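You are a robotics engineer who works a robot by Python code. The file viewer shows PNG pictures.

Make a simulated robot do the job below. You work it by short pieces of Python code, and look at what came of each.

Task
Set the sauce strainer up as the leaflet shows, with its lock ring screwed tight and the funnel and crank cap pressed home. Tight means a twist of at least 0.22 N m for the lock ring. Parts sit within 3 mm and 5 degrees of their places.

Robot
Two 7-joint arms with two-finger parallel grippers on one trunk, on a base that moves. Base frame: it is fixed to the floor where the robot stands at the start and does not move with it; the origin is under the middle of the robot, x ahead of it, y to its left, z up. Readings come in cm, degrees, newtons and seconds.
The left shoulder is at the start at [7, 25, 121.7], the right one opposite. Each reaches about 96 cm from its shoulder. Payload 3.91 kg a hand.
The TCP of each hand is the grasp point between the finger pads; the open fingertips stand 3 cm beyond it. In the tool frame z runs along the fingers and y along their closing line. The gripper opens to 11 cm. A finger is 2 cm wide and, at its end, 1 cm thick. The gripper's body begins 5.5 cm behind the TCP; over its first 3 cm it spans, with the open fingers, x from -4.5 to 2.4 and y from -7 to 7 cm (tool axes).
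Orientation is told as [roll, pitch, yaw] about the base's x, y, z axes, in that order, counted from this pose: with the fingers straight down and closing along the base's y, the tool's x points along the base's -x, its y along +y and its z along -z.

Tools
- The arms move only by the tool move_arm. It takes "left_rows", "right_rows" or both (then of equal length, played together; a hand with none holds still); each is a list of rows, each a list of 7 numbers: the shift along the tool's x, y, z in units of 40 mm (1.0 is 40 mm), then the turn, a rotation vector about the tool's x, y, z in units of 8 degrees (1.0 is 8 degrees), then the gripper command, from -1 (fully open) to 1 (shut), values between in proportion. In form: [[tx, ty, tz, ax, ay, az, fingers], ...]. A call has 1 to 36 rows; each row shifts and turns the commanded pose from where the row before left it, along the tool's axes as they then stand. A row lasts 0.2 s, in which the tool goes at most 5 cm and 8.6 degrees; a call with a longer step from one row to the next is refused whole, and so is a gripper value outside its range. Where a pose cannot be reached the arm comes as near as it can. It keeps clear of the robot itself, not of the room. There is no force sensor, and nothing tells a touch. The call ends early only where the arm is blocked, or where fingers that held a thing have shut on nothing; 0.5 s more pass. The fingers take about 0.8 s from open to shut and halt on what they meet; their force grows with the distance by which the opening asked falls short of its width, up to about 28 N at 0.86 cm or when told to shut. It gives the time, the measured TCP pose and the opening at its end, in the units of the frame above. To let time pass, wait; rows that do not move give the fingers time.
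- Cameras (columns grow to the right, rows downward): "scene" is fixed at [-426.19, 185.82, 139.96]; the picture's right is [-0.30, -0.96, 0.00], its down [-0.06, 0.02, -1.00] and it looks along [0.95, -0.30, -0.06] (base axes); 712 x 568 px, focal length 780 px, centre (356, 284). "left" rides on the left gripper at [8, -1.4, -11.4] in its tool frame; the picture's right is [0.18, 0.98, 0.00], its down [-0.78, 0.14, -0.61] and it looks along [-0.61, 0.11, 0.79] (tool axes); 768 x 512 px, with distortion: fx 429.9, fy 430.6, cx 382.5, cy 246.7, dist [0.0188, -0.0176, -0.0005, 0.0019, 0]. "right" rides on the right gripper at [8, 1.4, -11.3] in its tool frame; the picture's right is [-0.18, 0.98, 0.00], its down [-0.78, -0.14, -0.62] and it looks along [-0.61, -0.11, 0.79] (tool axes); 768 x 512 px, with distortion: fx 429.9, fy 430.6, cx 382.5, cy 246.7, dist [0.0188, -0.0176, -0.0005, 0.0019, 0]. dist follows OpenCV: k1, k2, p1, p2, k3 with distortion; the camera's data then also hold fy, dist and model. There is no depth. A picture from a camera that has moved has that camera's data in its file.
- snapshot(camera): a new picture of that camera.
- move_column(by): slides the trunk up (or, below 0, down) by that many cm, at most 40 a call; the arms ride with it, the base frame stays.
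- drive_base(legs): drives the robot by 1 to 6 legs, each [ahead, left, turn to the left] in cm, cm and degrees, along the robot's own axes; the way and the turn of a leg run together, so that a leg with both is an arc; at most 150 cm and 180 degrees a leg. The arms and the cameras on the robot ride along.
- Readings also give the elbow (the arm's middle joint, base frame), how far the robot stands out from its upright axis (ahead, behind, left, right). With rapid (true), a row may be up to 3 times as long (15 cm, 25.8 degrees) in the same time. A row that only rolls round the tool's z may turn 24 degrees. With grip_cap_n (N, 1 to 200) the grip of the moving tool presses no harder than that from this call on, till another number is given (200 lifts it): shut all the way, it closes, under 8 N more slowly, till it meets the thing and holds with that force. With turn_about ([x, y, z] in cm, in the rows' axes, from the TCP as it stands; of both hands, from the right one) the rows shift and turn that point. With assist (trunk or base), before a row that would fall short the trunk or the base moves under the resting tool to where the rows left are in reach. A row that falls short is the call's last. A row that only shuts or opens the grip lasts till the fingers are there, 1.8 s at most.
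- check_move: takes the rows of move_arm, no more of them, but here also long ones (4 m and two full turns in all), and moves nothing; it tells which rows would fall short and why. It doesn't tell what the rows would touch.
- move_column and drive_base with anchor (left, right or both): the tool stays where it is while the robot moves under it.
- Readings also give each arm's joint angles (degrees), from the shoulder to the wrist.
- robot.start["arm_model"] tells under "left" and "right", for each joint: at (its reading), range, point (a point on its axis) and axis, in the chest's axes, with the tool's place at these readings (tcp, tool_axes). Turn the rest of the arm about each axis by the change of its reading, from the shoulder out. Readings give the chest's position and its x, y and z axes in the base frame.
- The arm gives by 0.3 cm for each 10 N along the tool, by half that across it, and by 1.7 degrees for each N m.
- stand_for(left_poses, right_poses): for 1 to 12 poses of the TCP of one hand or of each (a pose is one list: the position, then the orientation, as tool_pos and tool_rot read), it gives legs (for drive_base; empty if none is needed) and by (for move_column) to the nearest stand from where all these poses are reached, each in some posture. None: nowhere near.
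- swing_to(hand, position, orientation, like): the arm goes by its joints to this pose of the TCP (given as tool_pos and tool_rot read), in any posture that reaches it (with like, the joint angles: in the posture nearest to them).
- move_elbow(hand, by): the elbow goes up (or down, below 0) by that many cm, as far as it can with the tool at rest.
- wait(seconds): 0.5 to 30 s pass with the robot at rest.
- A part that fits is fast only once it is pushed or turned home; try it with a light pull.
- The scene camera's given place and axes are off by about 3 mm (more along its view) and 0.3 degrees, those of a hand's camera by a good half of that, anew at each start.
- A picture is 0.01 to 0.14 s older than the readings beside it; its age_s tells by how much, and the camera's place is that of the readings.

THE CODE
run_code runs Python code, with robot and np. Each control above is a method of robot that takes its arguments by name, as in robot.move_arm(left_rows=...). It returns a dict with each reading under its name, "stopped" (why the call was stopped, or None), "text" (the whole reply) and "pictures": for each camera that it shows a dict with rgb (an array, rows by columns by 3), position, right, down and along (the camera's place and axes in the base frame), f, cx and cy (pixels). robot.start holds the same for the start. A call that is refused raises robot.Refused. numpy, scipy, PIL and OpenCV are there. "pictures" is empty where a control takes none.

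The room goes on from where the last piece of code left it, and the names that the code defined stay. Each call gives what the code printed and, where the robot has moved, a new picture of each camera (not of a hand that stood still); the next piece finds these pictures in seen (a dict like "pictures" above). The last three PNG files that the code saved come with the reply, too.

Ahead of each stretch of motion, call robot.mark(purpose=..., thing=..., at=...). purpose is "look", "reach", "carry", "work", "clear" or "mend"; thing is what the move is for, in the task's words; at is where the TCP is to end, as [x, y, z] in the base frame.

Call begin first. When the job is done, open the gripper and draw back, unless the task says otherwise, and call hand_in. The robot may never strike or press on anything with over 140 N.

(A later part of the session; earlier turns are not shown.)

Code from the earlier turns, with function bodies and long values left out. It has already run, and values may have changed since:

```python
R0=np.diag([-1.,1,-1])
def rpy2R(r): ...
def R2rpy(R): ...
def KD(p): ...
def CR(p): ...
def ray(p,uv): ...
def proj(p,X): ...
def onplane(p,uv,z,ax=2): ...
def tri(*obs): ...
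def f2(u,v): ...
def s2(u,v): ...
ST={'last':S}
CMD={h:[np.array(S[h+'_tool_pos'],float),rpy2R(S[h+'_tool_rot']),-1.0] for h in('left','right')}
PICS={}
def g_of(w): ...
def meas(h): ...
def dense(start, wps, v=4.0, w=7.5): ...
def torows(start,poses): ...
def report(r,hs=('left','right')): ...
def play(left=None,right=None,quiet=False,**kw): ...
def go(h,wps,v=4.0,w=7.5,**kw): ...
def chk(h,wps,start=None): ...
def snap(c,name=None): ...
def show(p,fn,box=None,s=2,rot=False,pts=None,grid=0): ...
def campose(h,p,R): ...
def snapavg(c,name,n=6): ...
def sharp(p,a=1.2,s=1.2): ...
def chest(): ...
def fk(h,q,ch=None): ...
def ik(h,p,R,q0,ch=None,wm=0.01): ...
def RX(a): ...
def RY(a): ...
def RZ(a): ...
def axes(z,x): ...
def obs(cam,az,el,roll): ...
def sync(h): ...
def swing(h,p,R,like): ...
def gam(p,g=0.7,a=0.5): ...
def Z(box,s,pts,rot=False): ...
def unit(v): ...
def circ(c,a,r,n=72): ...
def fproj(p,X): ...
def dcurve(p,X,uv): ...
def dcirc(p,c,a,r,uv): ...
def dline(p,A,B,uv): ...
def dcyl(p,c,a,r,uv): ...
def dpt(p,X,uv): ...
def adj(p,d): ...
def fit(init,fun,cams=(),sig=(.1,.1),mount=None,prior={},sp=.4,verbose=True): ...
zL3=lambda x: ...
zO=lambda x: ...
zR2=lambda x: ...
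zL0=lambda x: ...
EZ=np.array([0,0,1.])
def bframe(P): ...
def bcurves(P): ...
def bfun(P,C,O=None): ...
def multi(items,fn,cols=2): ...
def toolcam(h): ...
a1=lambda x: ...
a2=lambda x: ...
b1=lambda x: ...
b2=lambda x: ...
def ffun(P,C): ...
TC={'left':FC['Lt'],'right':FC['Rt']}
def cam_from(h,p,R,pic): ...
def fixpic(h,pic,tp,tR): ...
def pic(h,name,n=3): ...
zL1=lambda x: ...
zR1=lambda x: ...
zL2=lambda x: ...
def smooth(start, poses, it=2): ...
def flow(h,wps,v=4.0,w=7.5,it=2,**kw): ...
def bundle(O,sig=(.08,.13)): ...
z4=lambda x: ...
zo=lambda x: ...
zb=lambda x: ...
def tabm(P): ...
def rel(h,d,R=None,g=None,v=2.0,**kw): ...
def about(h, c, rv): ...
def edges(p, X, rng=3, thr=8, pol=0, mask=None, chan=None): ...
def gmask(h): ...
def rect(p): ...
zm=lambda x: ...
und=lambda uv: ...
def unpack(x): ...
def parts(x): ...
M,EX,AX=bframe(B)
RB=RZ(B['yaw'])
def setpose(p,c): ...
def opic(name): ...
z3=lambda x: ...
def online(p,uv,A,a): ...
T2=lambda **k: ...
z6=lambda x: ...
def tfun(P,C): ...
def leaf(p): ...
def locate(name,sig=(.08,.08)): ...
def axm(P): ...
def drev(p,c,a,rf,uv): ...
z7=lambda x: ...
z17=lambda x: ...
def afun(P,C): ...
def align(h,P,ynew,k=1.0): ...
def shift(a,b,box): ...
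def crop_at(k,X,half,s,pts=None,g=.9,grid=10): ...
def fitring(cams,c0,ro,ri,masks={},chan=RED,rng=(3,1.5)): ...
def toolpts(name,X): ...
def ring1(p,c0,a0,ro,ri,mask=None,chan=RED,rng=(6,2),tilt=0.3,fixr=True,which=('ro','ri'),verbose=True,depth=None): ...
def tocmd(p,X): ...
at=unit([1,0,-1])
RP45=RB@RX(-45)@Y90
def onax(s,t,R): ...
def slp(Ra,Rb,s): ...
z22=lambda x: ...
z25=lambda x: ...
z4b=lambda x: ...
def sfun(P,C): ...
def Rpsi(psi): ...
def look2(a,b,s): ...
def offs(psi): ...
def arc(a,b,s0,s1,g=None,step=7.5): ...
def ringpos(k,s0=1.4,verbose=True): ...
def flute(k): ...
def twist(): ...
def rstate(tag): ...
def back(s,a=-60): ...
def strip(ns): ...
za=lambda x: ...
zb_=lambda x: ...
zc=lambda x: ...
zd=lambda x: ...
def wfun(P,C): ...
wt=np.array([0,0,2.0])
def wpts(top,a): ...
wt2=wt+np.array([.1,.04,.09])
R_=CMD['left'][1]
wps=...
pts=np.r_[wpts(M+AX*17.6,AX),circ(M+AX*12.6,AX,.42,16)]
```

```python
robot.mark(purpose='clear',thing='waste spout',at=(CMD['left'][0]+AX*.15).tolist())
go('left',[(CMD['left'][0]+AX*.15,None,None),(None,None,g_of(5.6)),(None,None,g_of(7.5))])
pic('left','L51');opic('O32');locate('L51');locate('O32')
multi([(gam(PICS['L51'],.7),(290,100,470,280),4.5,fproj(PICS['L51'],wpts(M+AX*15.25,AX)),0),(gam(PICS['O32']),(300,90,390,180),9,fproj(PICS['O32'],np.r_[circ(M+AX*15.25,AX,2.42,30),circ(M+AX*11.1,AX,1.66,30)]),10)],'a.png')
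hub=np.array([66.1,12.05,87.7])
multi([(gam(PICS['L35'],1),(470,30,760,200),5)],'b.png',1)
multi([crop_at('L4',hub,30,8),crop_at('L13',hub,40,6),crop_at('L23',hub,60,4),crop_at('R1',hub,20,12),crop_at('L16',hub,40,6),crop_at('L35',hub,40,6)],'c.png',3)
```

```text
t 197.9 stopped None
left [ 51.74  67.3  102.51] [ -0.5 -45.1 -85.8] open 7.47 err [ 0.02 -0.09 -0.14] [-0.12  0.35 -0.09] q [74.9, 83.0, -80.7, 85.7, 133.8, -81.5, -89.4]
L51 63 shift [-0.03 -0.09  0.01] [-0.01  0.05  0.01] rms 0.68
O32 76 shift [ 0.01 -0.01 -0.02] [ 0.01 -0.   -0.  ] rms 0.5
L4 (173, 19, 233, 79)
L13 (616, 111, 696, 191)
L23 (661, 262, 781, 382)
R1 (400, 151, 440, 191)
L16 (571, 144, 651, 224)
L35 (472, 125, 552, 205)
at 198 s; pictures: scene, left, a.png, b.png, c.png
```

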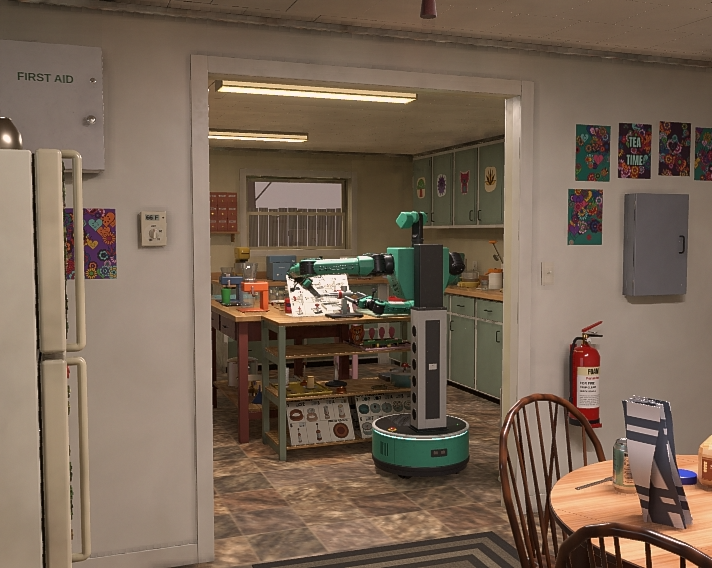

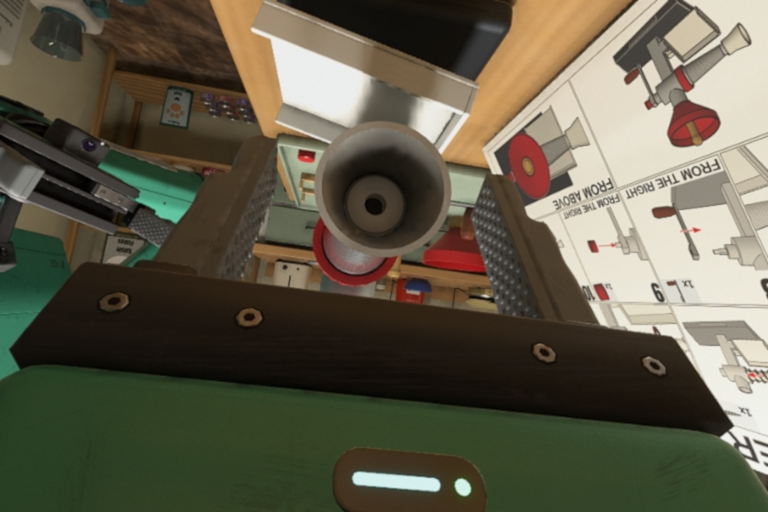

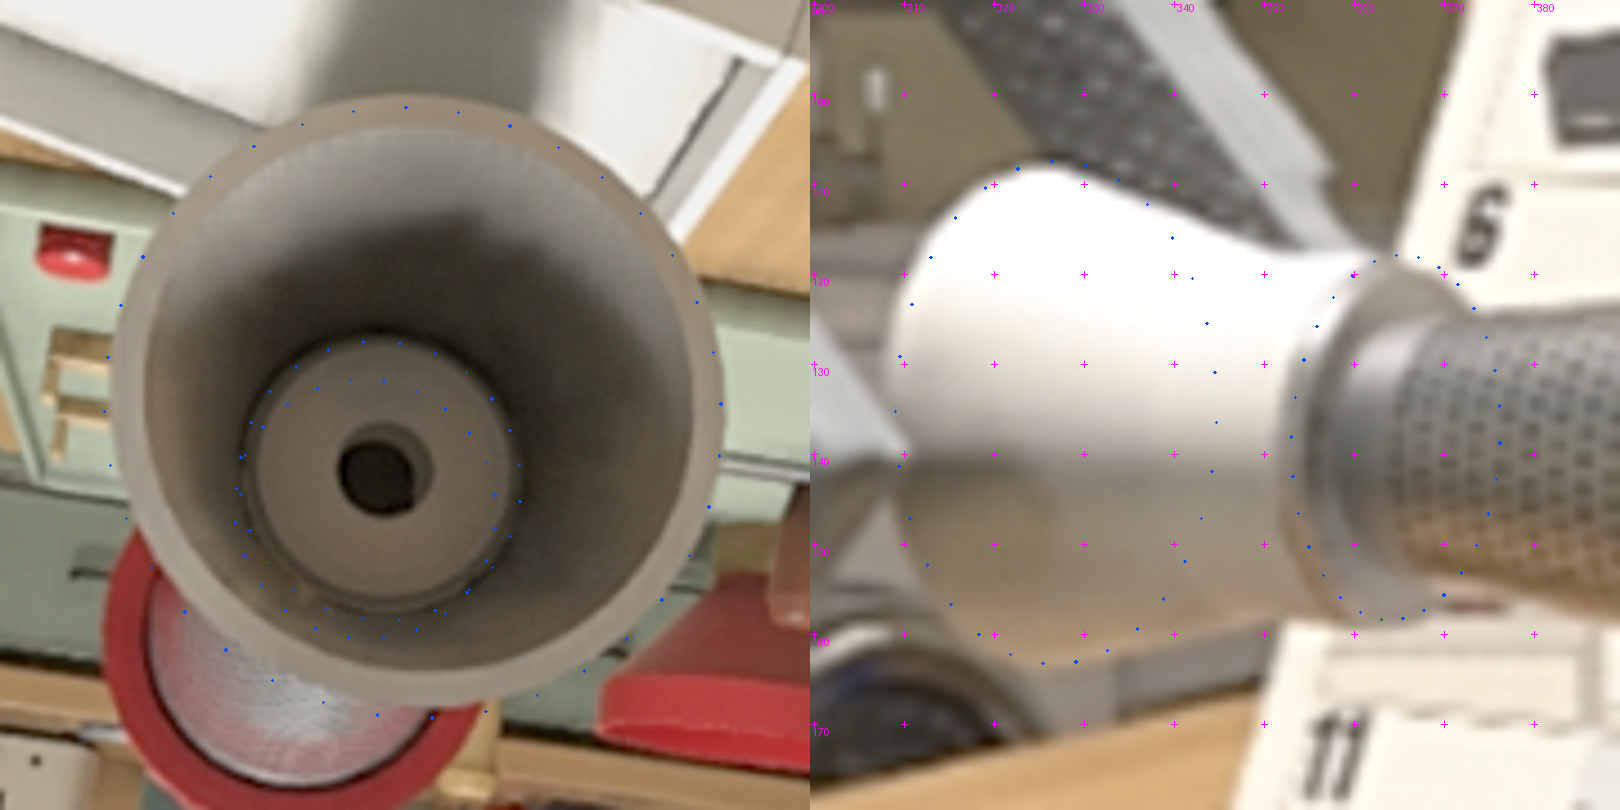

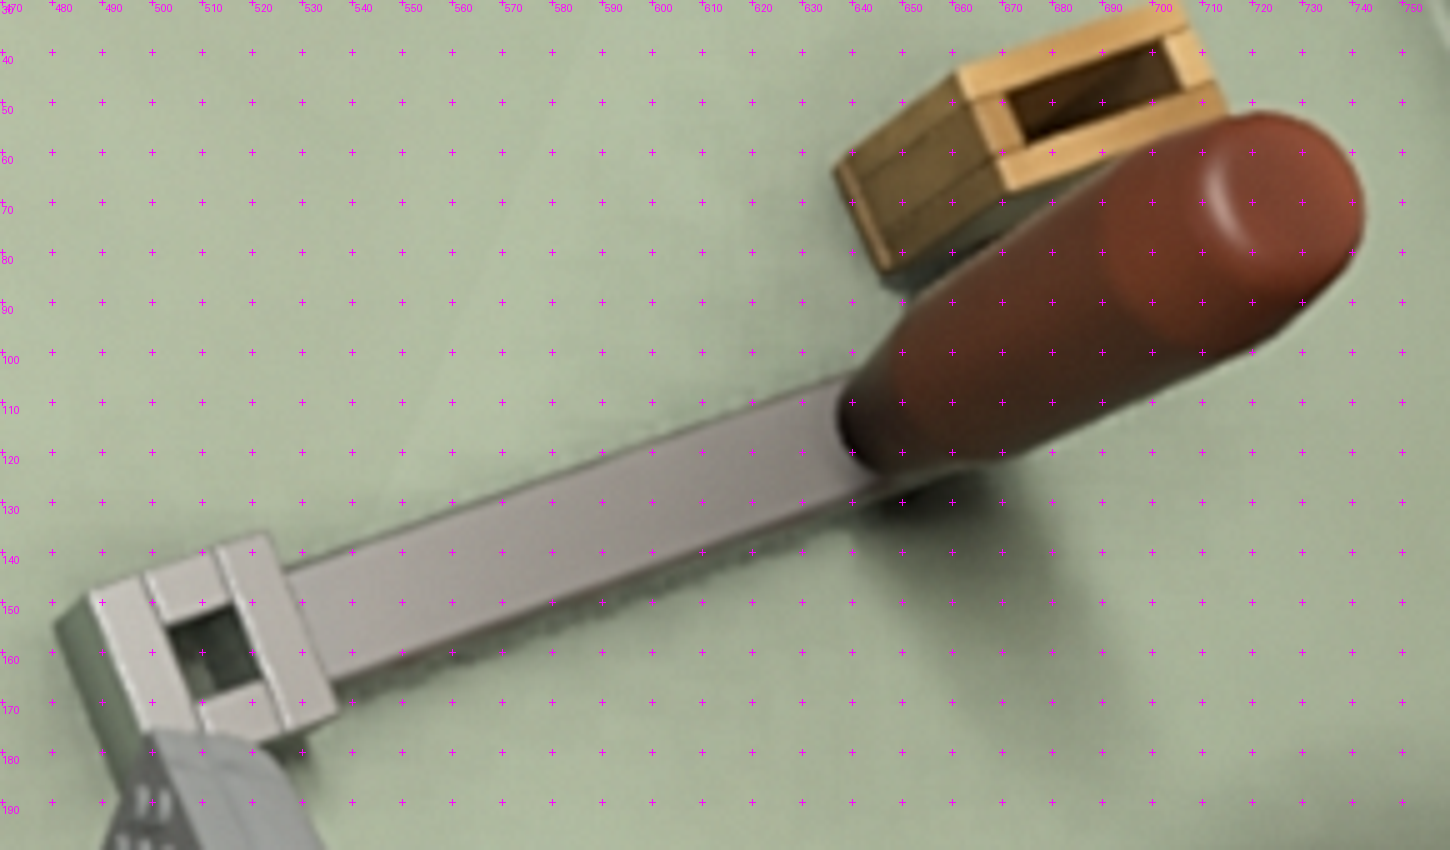

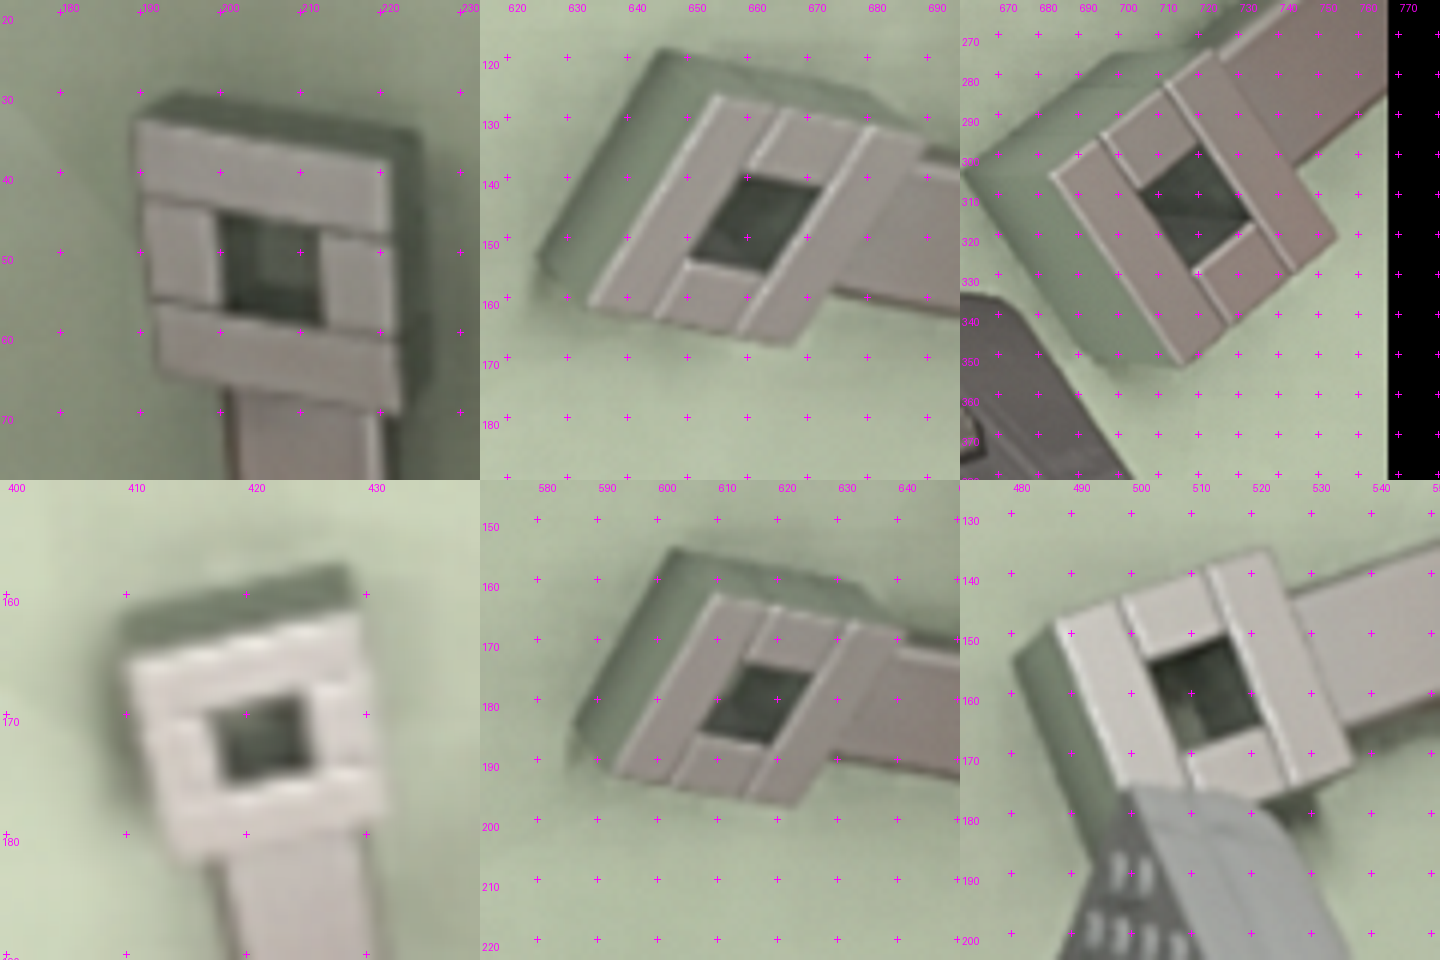

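```python
def zt(box,s,col,row,cell=480): return lambda x:Z((box[0]-col*cell/s,box[1]-row*cell/s),s,x)
c4,c13,c23,c1,c16,c35=zt((173,19),8,0,0),zt((616,111),6,1,0),zt((661,262),4,2,0),zt((400,151),12,0,1),zt((571,144),6,1,1),zt((472,125),6,2,1)
z35=lambda x:Z((470,30),5,x)
def kframe(P): return np.array([P['x'],P['y'],P['z']]),RZ(P['yaw'])@RY(P['pit'])@RX(P['rol'])
def kfun(P,C):
    o,R=kframe(P); T=lambda *v:o+R@np.array(v,float); w,h,t=P['w'],P['h'],P['t']; r=[]
    # corner order: (-,-),(-,+),(+,+),(+,-)
    SG=[(-1,-1),(-1,1),(1,1),(1,-1)]
    for k,zf,outer,hole in[('L4',c4,[(131,118),(393,160),(403,417),(157,372)],[(215,208),(321,227),(327,328),(222,310)]),
       ('L13',c13,[(585,306),(716,92),(930,135),(792,349)],[(687,260),(747,173),(827,186),(767,274)]),
       ('L23',c23,[(1180,368),(1048,175),(1212,46),(1340,236)],[(1191,270),(1139,191),(1202,143),(1255,221)]),
       ('L35',c35,[None,(1053,621),(1269,544),(1357,765)],[(1186,752),(1146,665),(1229,634),(1265,721)])]:
        r.append(np.concatenate([dpt(C[k],T(a*w,b*w,0),zf(u)) for (a,b),u in zip(SG,outer) if u]+[dpt(C[k],T(a*h,b*h,0),zf(u)) for (a,b),u in zip(SG,hole)]))
    r+=[dpt(C['R1'],o,c1((261,740))),dpt(C['L13'],T(-w,w,-t),c13((660,46))),dpt(C['L13'],T(-w,-w,-t),c13((536,257))),dpt(C['L35'],T(-w,w,-t),c35((1011,662))),dpt(C['L4'],T(-w,w,-t),c4((422,130)))]
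    r+=[dpt(C['L35'],T(P['L'],0,P['H']),z35((1288,200))),dpt(C['R1'],T(P['L'],0,P['H']),zR1((637,122))),dpt(C['L5'],T(P['L'],0,P['H']),np.array((116.5,93.)))*.5,
        dcirc(C['L35'],T(P['L'],0,0),R[:,2],P['rb'],z35([(850,380),(837,415),(850,455),(880,474)]))]
    return r
KP,KC=fit(dict(x=66.1,y=12.05,z=87.8,yaw=4,pit=3,rol=0,w=1.15,h=.47,t=1.2,L=10,H=5,rb=.6),kfun,['L4','L13','L23','L35','R1','L5'],sig=(.08,.08),prior=dict(rol=.3))
ko,kR=kframe(KP)
# crank in its place: x (arm) -> -z, z (handle) -> -AX
kRf=axes(-AX,-EZ)
for nm,sg in(('A',1),('B',-1)):
    G=axes([1,0,-1],np.array([1,0,1])*sg); ct_=np.array([-sg,0,3.])
    Rg_=kR@G; Rp_=kRf@G; pg_=ko-kR[:,2]*1.0-Rg_@ct_; pp_=M-AX*9.5-Rp_@ct_
    for nn,pp0,RR in(('pick',pg_,Rg_),('place',pp_,Rp_)):
        for q7 in(-100,0,100):
            q,e=ik('left',pp0,RR,np.array([105,10,-112,92,64,-100,q7]),wm=.002); 
            if e<.05: print(nm,nn,q.round(0),fk('left',q)[2][3].round(0),fk('left',q)[2][5].round(0)); break
```

```text
x=66.37±0.07; y=12.29±0.05; z=87.51±0.12; yaw=2.63±0.13; pit=0.57±0.34; rol=-0.16±0.22; w=1.14±0.01; h=0.46±0.00; t=1.14±0.03; L=9.17±0.06; H=5.14±0.06; rb=0.72±0.04
rms [0.27, 0.4, 0.34, 0.39, 0.14, 0.05, 0.24, 0.47, 0.18, 0.34, 0.09, 0.15, 0.24]
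[[ 0.05 -0.    0.04 -0.01  0.04  0.02]
 [-0.02 -0.05 -0.01  0.03 -0.01  0.  ]
 [-0.01 -0.01  0.02 -0.01 -0.03 -0.01]
 [ 0.05  0.02 -0.04 -0.01  0.04 -0.03]
 [ 0.02 -0.01 -0.    0.01  0.02  0.01]
 [-0.09  0.01 -0.05  0.   -0.04 -0.01]]
A pick [  83.   10. -109.   92.   35.  -74.  -78.] [ 46.  46. 116.] [ 52.  12. 103.]
A place [ 105.   26. -118.  104.   89. -110.  167.] [ 42.  57. 130.] [ 55.  25. 116.]
B pick [ 58.  12. -78.  92.  16. -85.  78.] [ 41.  47. 101.] [ 52.  12. 103.]
B place [ 112.   23. -126.  104.   94. -103.  -14.] [ 42.  55. 134.] [ 55.  25. 116.]
at 198 s; pictures: none, as the robot has not moved
```

```python
th=np.radians(41); G=axes([np.sin(th),0,-np.cos(th)],[-1,0,0]); cB=np.array([1,0,3.])
kR=RZ(KP['yaw'])@RY(.3); ko=np.array([66.35,12.27,87.6])
Rg=kR@G; pg=ko-EZ*.88-Rg@cB; pre=pg+EZ*5-Rg[:,2]*1.5
R_=CMD['left'][1]
Rm1=RZ(-62)@RX(0)@RY(-25)@R0; Rm2=RZ(-25)@RY(-22)@R0
wps=[(CMD['left'][0]+EZ*4.5+AX*1.5,None,None,2.5),((52,64,112),Rm1,None),((54,38,114),Rm2,g_of(6)),((60,17,104),slp(Rm2,Rg,.8),None),(pre,Rg,None)]
RpK=kRf@G
r=chk('left',wps+[(pg,None,None),(pg+EZ*12,None,None),((55,30,105),RpK,None),((54,39,102),RpK,None)])
q=np.array(ST['last']['left_joint angles'])
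for w_ in dense(CMD['left'],wps+[(pg,None,None)],8,15):
    q,e=ik('left',w_[0],w_[1],q,wm=1e-5); 
print(q.round(0),fk('left',q)[2][3])
```

```text
every row is in reach
[ 75.  12. -97.  91.  34. -78.  92.] [ 45.03  47.21 111.06]
at 198 s; pictures: scene
```

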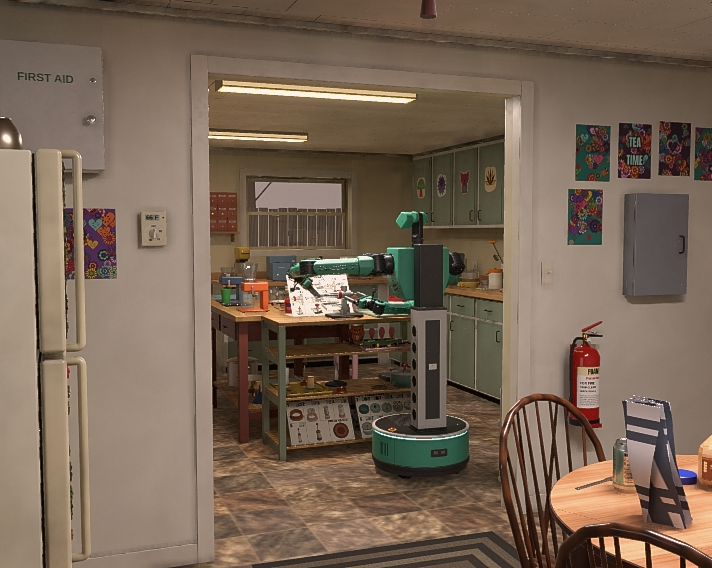

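```python
robot.mark(purpose='reach',thing='crank',at=pg.tolist())
wps[-2]=((59,20,107),wps[-2][1],None); wps[-1]=(pre+EZ*3,Rg,None)
r=flow('left',wps,grip_cap_n=200); print(r['left_elbow'])
p=pic('left','L52'); opic('O33')
def kpts(o,R): return np.array([o+R@np.array([a*1.14,b*1.14,c]) for a in(-1,1) for b in(-1,1) for c in(0,-1.14)]+[o+R@np.array([a*.46,b*.46,0]) for a in(-1,1) for b in(-1,1)]+[o+R@np.array([9.17,0,5.14])])
multi([crop_at('L52',ko+np.array([1,0,.5]),50,8,kpts(ko,kR)),(gam(PICS['O33']),(300,90,390,180),8,None,10)],'a.png')
```

```text
t 203.1 stopped None
left [64.06 11.93 98.58] [  0.  -40.5   2.5] open 5.96 err [-0.12 -0.24 -0.2 ] [-0.01  0.2  -0.13] q [81.8, 13.4, -92.6, 97.7, 40.7, -85.6, 90.1]
[46.15, 47.95, 115.77]
L52 (353, -36, 453, 64)
at 203 s; pictures: scene, left, a.png
```

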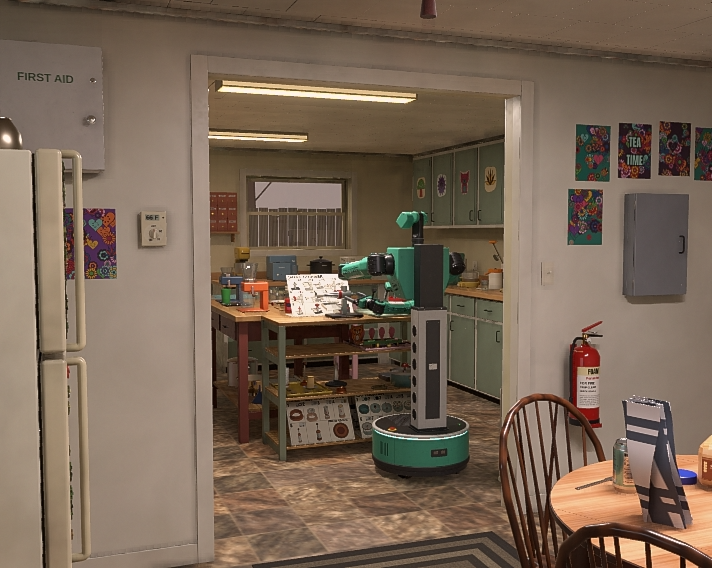

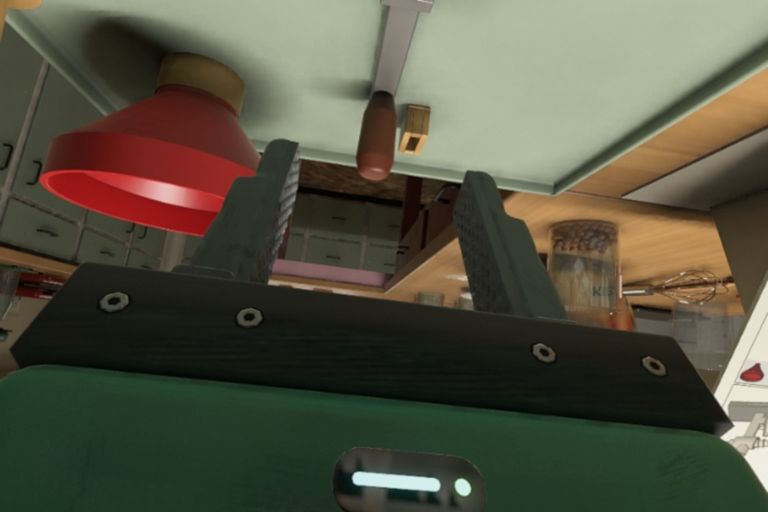

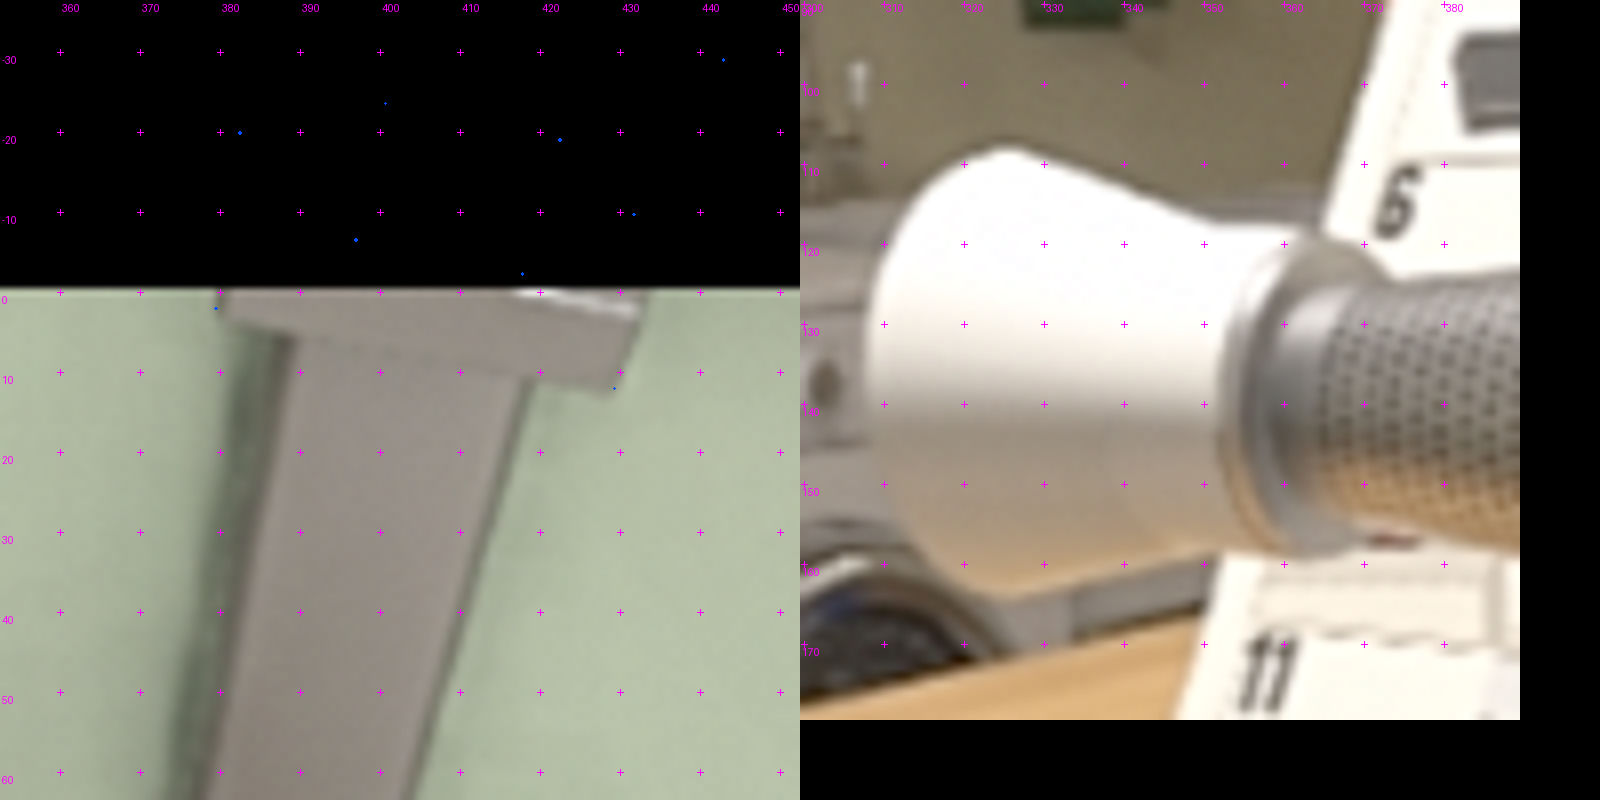

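```python
r=robot.move_elbow(hand='left',by=8); ST['last']=r; report(r,['left']); print(r['left_elbow'])
p=pic('left','L53'); CMD['left'][0]=p['tp'].copy(); CMD['left'][1]=p['tR'].copy()
r=go('left',[(pg+EZ*2.5,Rg,g_of(4.2),2.5),(pg+EZ*.05,None,None,1.2)]); print(r['left_elbow'])
p=pic('left','L54')
multi([crop_at('L54',ko+np.array([1,0,.5]),80,5,kpts(ko,kR))],'a.png',1)
print(p['tR'].T@(ko-p['tp']),Rg.T@(ko-pg))
```

```text
t 204.3 stopped None
left [64.11 11.94 98.57] [  0.  -40.5   2.5] open 5.96 err [-0.07 -0.23 -0.21] [-0.01  0.2  -0.13] q [94.7, 11.2, -107.6, 97.8, 50.2, -75.7, 99.9]
[46.66, 46.24, 123.89]
t 205.8 stopped None
left [65.13 12.18 89.74] [ -0.4 -40.8   2.7] open 4.13 err [-0.02 -0.04  0.04] [-0.3  -0.11 -0.19] q [87.0, 9.5, -112.6, 91.8, 42.0, -70.2, 103.0]
[46.55, 45.27, 118.97]
L54 (297, 117, 457, 277)
[0.5  0.05 2.36] [0.43 0.   2.33]
at 206 s; pictures: scene, left, a.png
```

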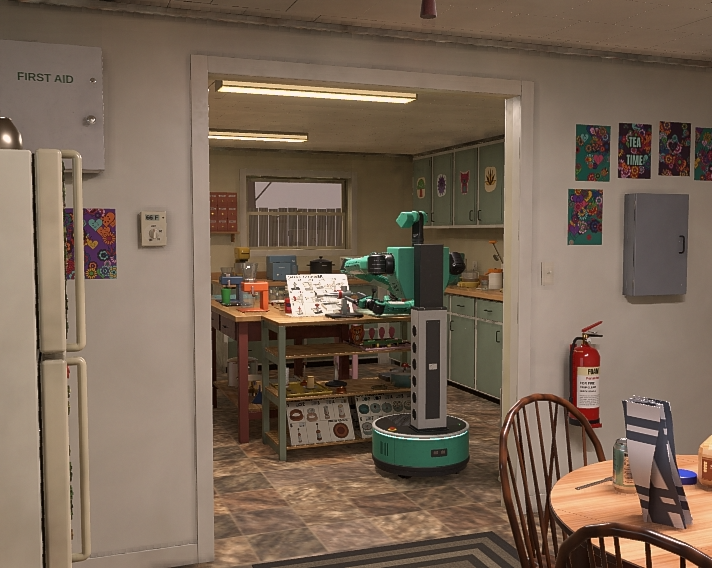

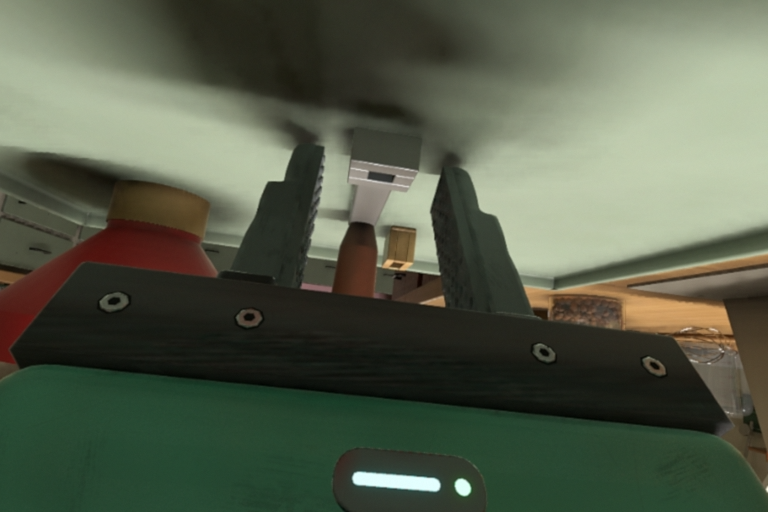

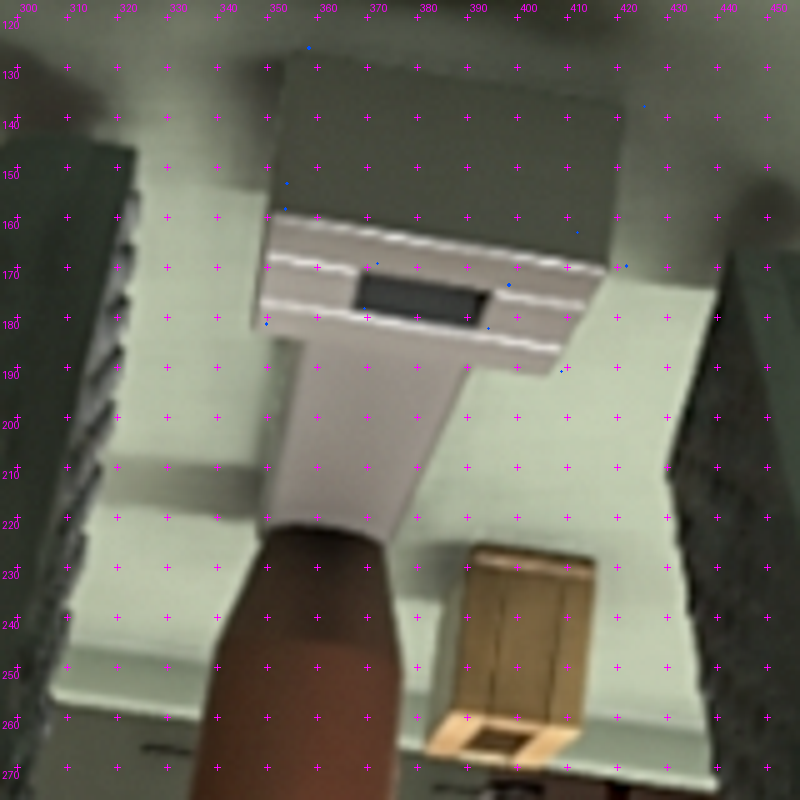

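```python
go('left',[(pg+Rg@np.array([0,-.06,0]),None,g_of(3)),(None,None,1)])
pic('left','L55'); kt=Rg.T@(ko-pg)
robot.mark(purpose='carry',thing='crank',at=onax(-10.5,kt,RpK).tolist())
go('left',[(pg+EZ*1.5,None,None,.8),(pg+EZ*6,None,None,2.3)])
pic('left','L56'); print(shift('L55','L56',(352,155,410,200)),shift('L55','L56',(350,200,375,250)))
multi([(gam(PICS[k]),(310,115,450,280),5,fproj(TC['left'],kpts(kt,G.T)),0) for k in('L55','L56')],'a.png')
wps=[((61,19,103),slp(Rg,RpK,.4),None),(onax(-19,kt,RpK)+EZ*1,RpK,None),(onax(-16,kt,RpK),None,None,1.6),(onax(-13.9,kt,RpK),None,None,1.1)]
ps=smooth(CMD['left'],dense(CMD['left'],wps,3,7),1)
print(np.array([q[0]+q[1]@(kt+G.T@np.array([9.2,0,5])) for q in ps]).round(0).tolist())
r=chk('left',wps+[(onax(-10.4,kt,RpK),None,None)])
```

```text
t 206.8 stopped None
left [65.12 12.13 89.76] [ -0.1 -40.9   2.8] open 2.29 err [-0.04 -0.03  0.11] [-0.07 -0.2   0.11] q [87.0, 9.3, -112.6, 91.6, 42.1, -70.7, 103.1]
t 208.1 stopped None
left [65.05 12.37 95.75] [ -0.1 -40.7   2.7] open 2.29 err [-0.1   0.15  0.1 ] [-0.08 -0.    0.01] q [92.3, 10.6, -109.7, 95.1, 47.6, -73.4, 100.6]
(array([ 0.07, -0.23], dtype=float32), 0.872) (array([0.95, 0.22], dtype=float32), 0.992)
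[[75.0, 13.0, 99.0], [75.0, 13.0, 99.0], [74.0, 13.0, 99.0], [73.0, 13.0, 99.0], [72.0, 14.0, 99.0], [71.0, 14.0, 100.0], [70.0, 15.0, 99.0], [69.0, 15.0, 99.0], [68.0, 16.0, 98.0], [67.0, 17.0, 97.0], [65.0, 18.0, 96.0], [64.0, 19.0, 96.0], [62.0, 20.0, 95.0], [61.0, 21.0, 94.0], [59.0, 22.0, 94.0], [58.0, 24.0, 93.0], [56.0, 25.0, 93.0], [55.0, 27.0, 93.0], [54.0, 28.0, 92.0], [54.0, 30.0, 92.0], [54.0, 31.0, 92.0], [54.0, 32.0, 92.0]]
every row is in reach
at 208 s; pictures: scene, left, a.png
```

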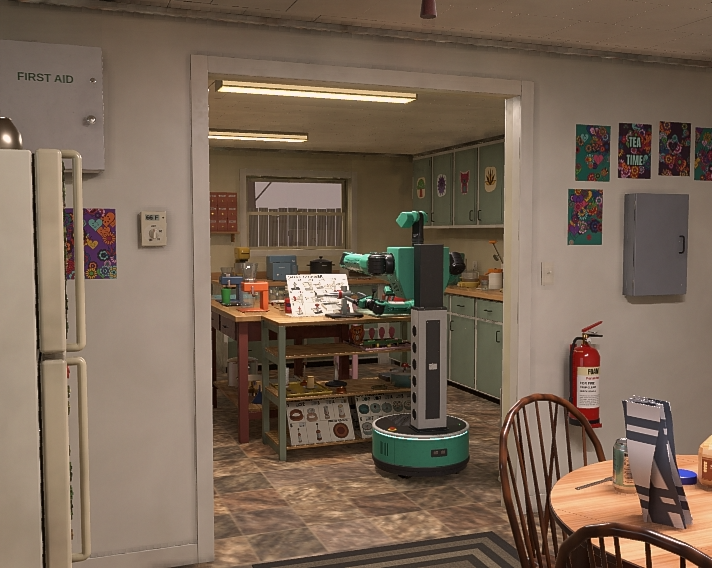

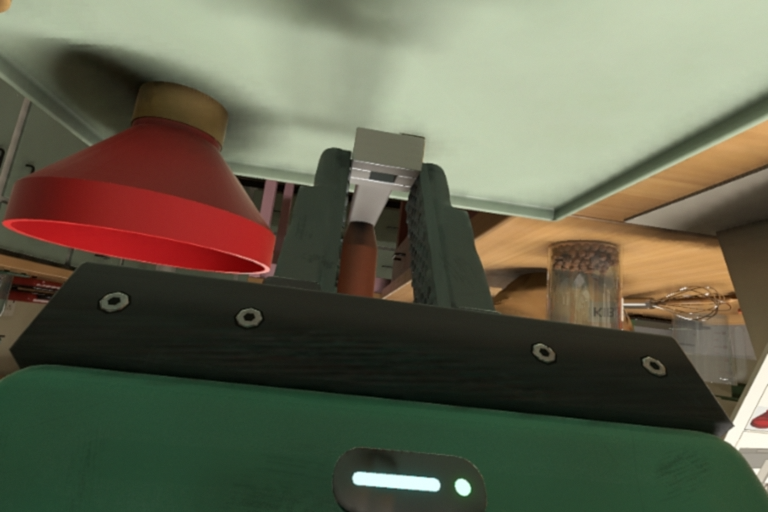

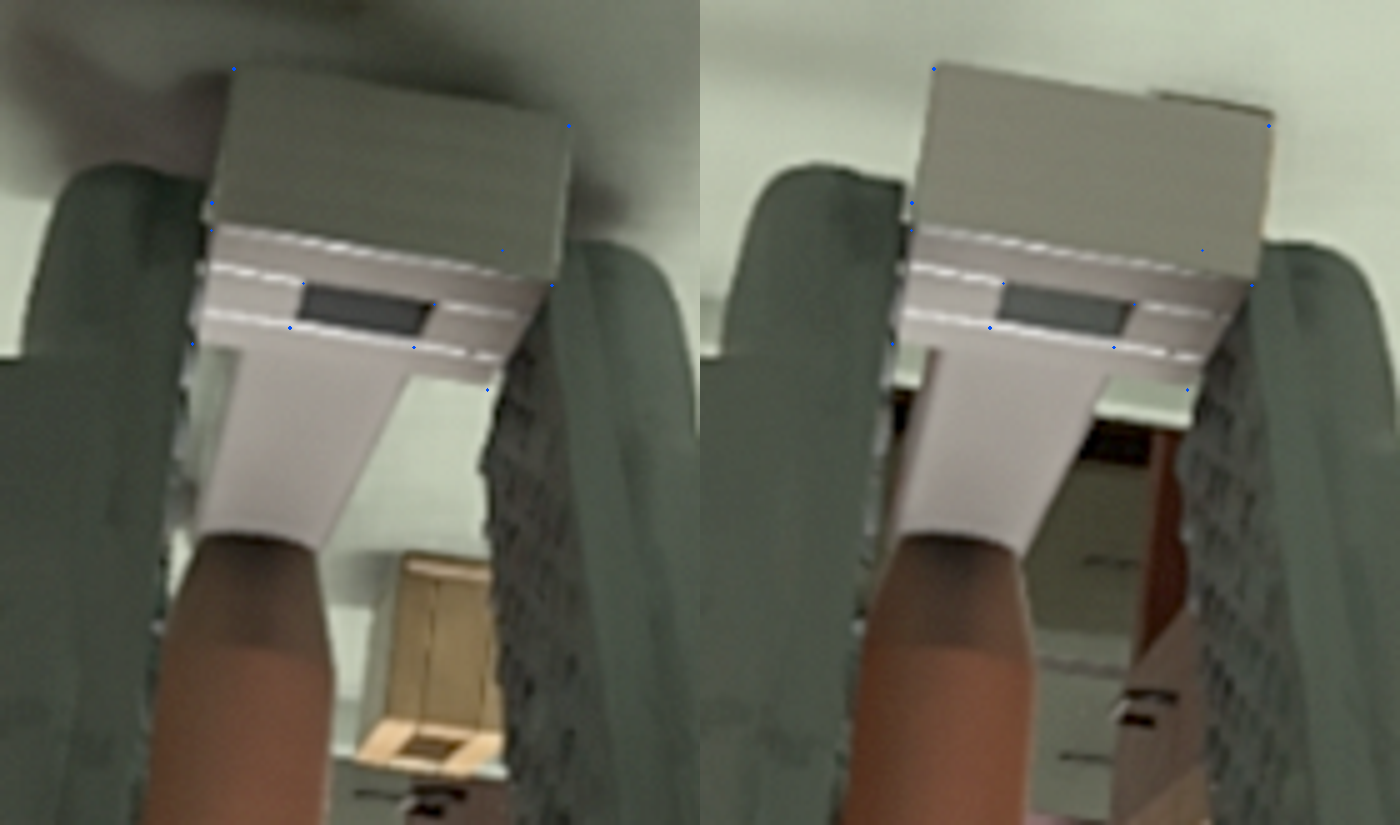

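```python
r=play(left=ps); print(r['left_elbow'])
pic('left','L57');opic('O34');locate('L57');locate('O34')
def shpts(): return np.r_[circ(M-AX*11.85,AX,.36,16),[M+RB@np.array([a*.4,s,b*.4]) for a in(-1,1) for b in(-1,1) for s in(-9.35,-10.72)]]
pts=np.r_[kpts(M-AX*13.9,kRf),shpts()]
multi([(gam(PICS['L57'],.8),(340,30,450,200),5.5,fproj(PICS['L57'],pts),10),(gam(PICS['O34']),(630,110,760,230),7,fproj(PICS['O34'],pts),10)],'a.png')
```

```text
t 212.9 stopped None
left [ 53.89  35.18 102.09] [  0.3  48.6 -85.5] open 2.29 err [-0.1   0.25 -0.12] [-0.38 -0.23  0.34] q [111.2, 16.5, -126.9, 101.6, 96.9, -105.2, -10.6]
[43.66, 50.5, 134.51]
L57 30 shift [-0.   -0.17  0.  ] [-0.03  0.01  0.02] rms 1.84
O34 76 shift [-0.    0.   -0.02] [-0.01 -0.02 -0.03] rms 0.56
at 213 s; pictures: scene, left, a.png
```

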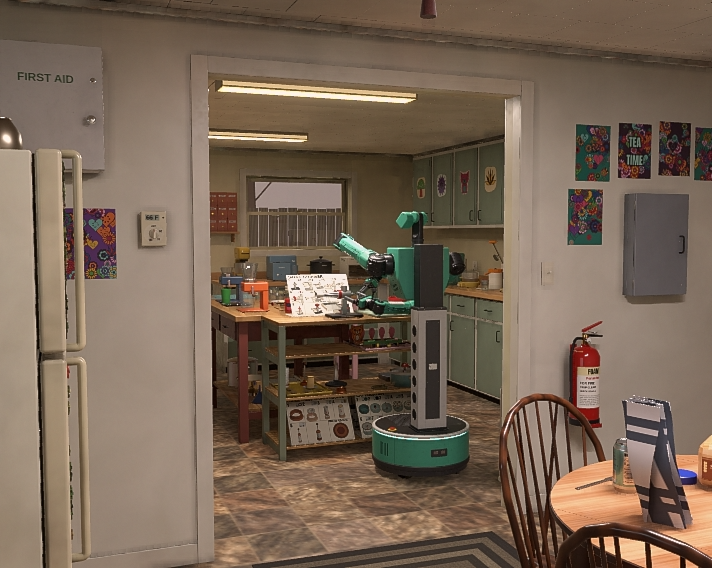

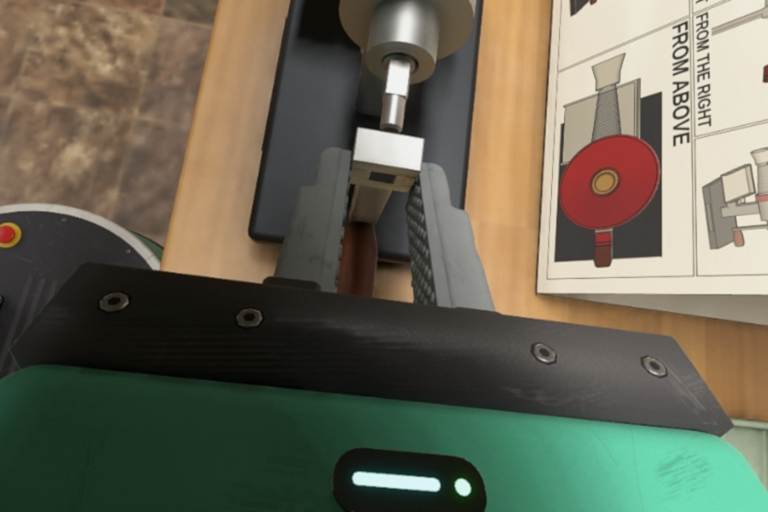

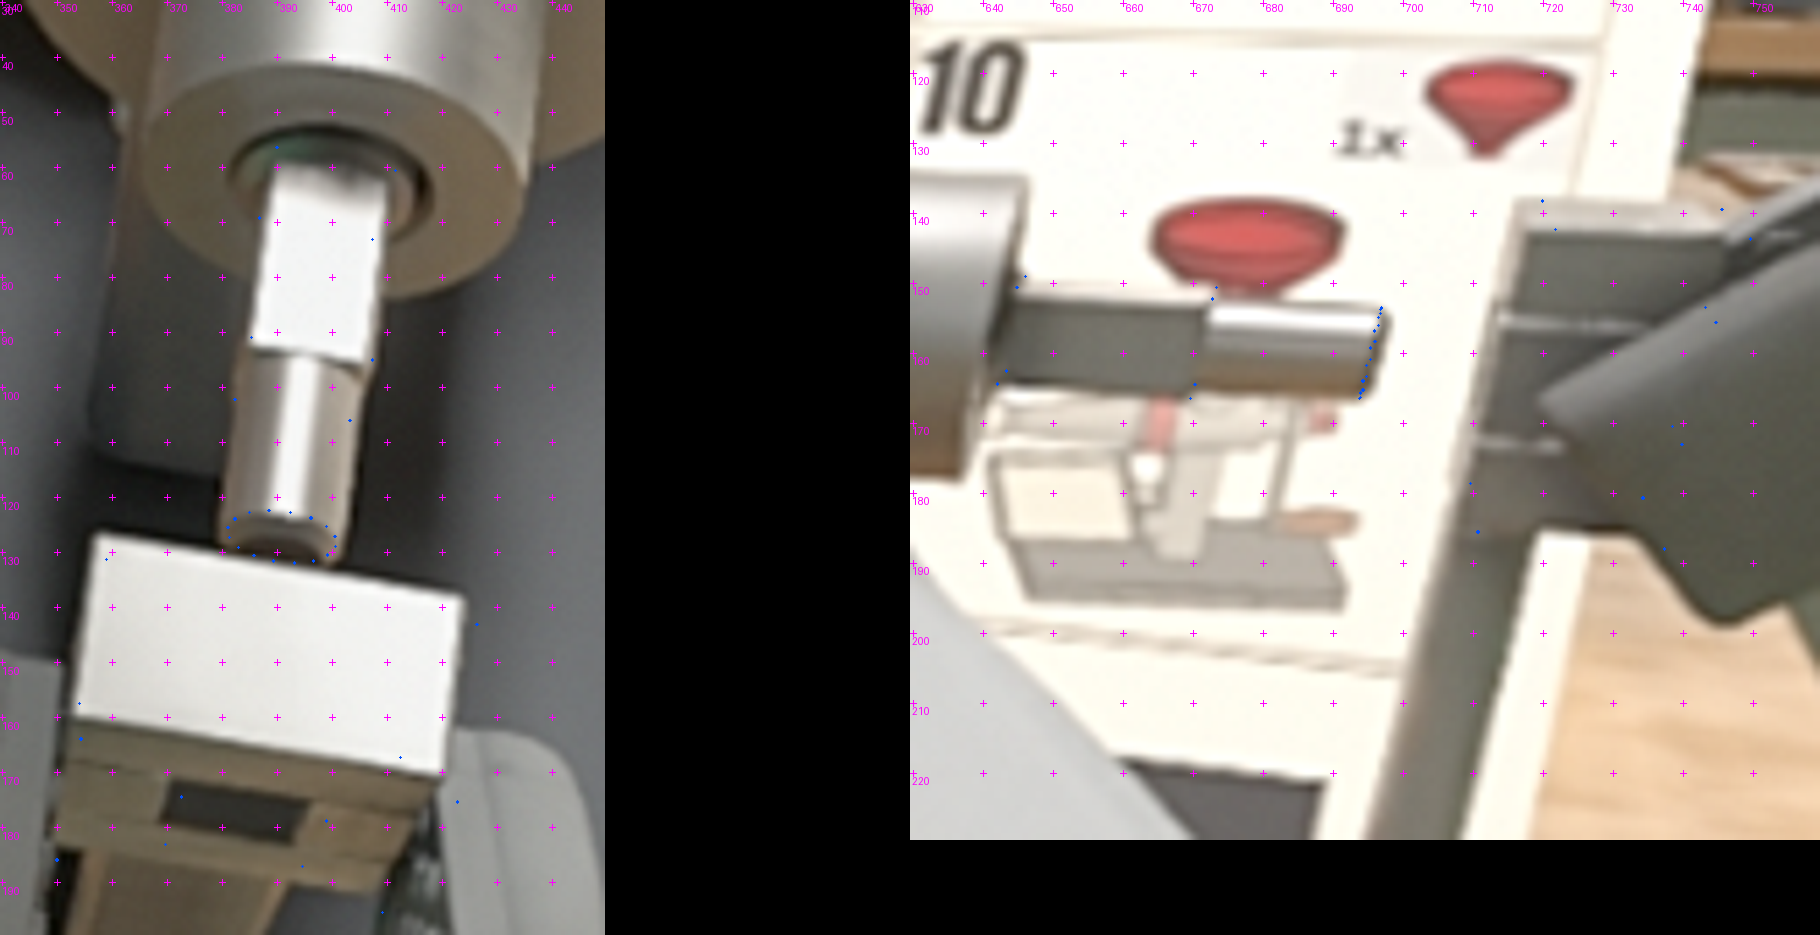

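```python
p0=CMD['left'][0].copy()
go('left',[(p0+RB@np.array([.1,.3,.02]),None,None),(p0+RB@np.array([.1,1.55,.02]),None,None,.42)])
pic('left','L58');opic('O35');locate('L58');locate('O35')
pts=np.r_[kpts(M-AX*12.18,kRf),shpts()]
multi([(gam(PICS['L58'],.8),(340,60,450,200),6,fproj(PICS['L58'],pts),0),(gam(PICS['O35']),(620,110,750,230),7,fproj(PICS['O35'],pts),0)],'a.png')
```

```text
t 214.0 stopped None
left [ 53.96  36.65 102.12] [  0.3  48.5 -85.6] open 2.29 err [-0.02  0.17 -0.11] [-0.48 -0.23  0.24] q [112.1, 17.9, -128.3, 102.7, 96.3, -104.2, -11.3]
L58 32 shift [-0.07 -0.17  0.04] [0.03 0.01 0.06] rms 1.85
O35 72 shift [-0.01 -0.01 -0.02] [ 0.01 -0.01 -0.  ] rms 0.7
at 214 s; pictures: scene, left, a.png
```

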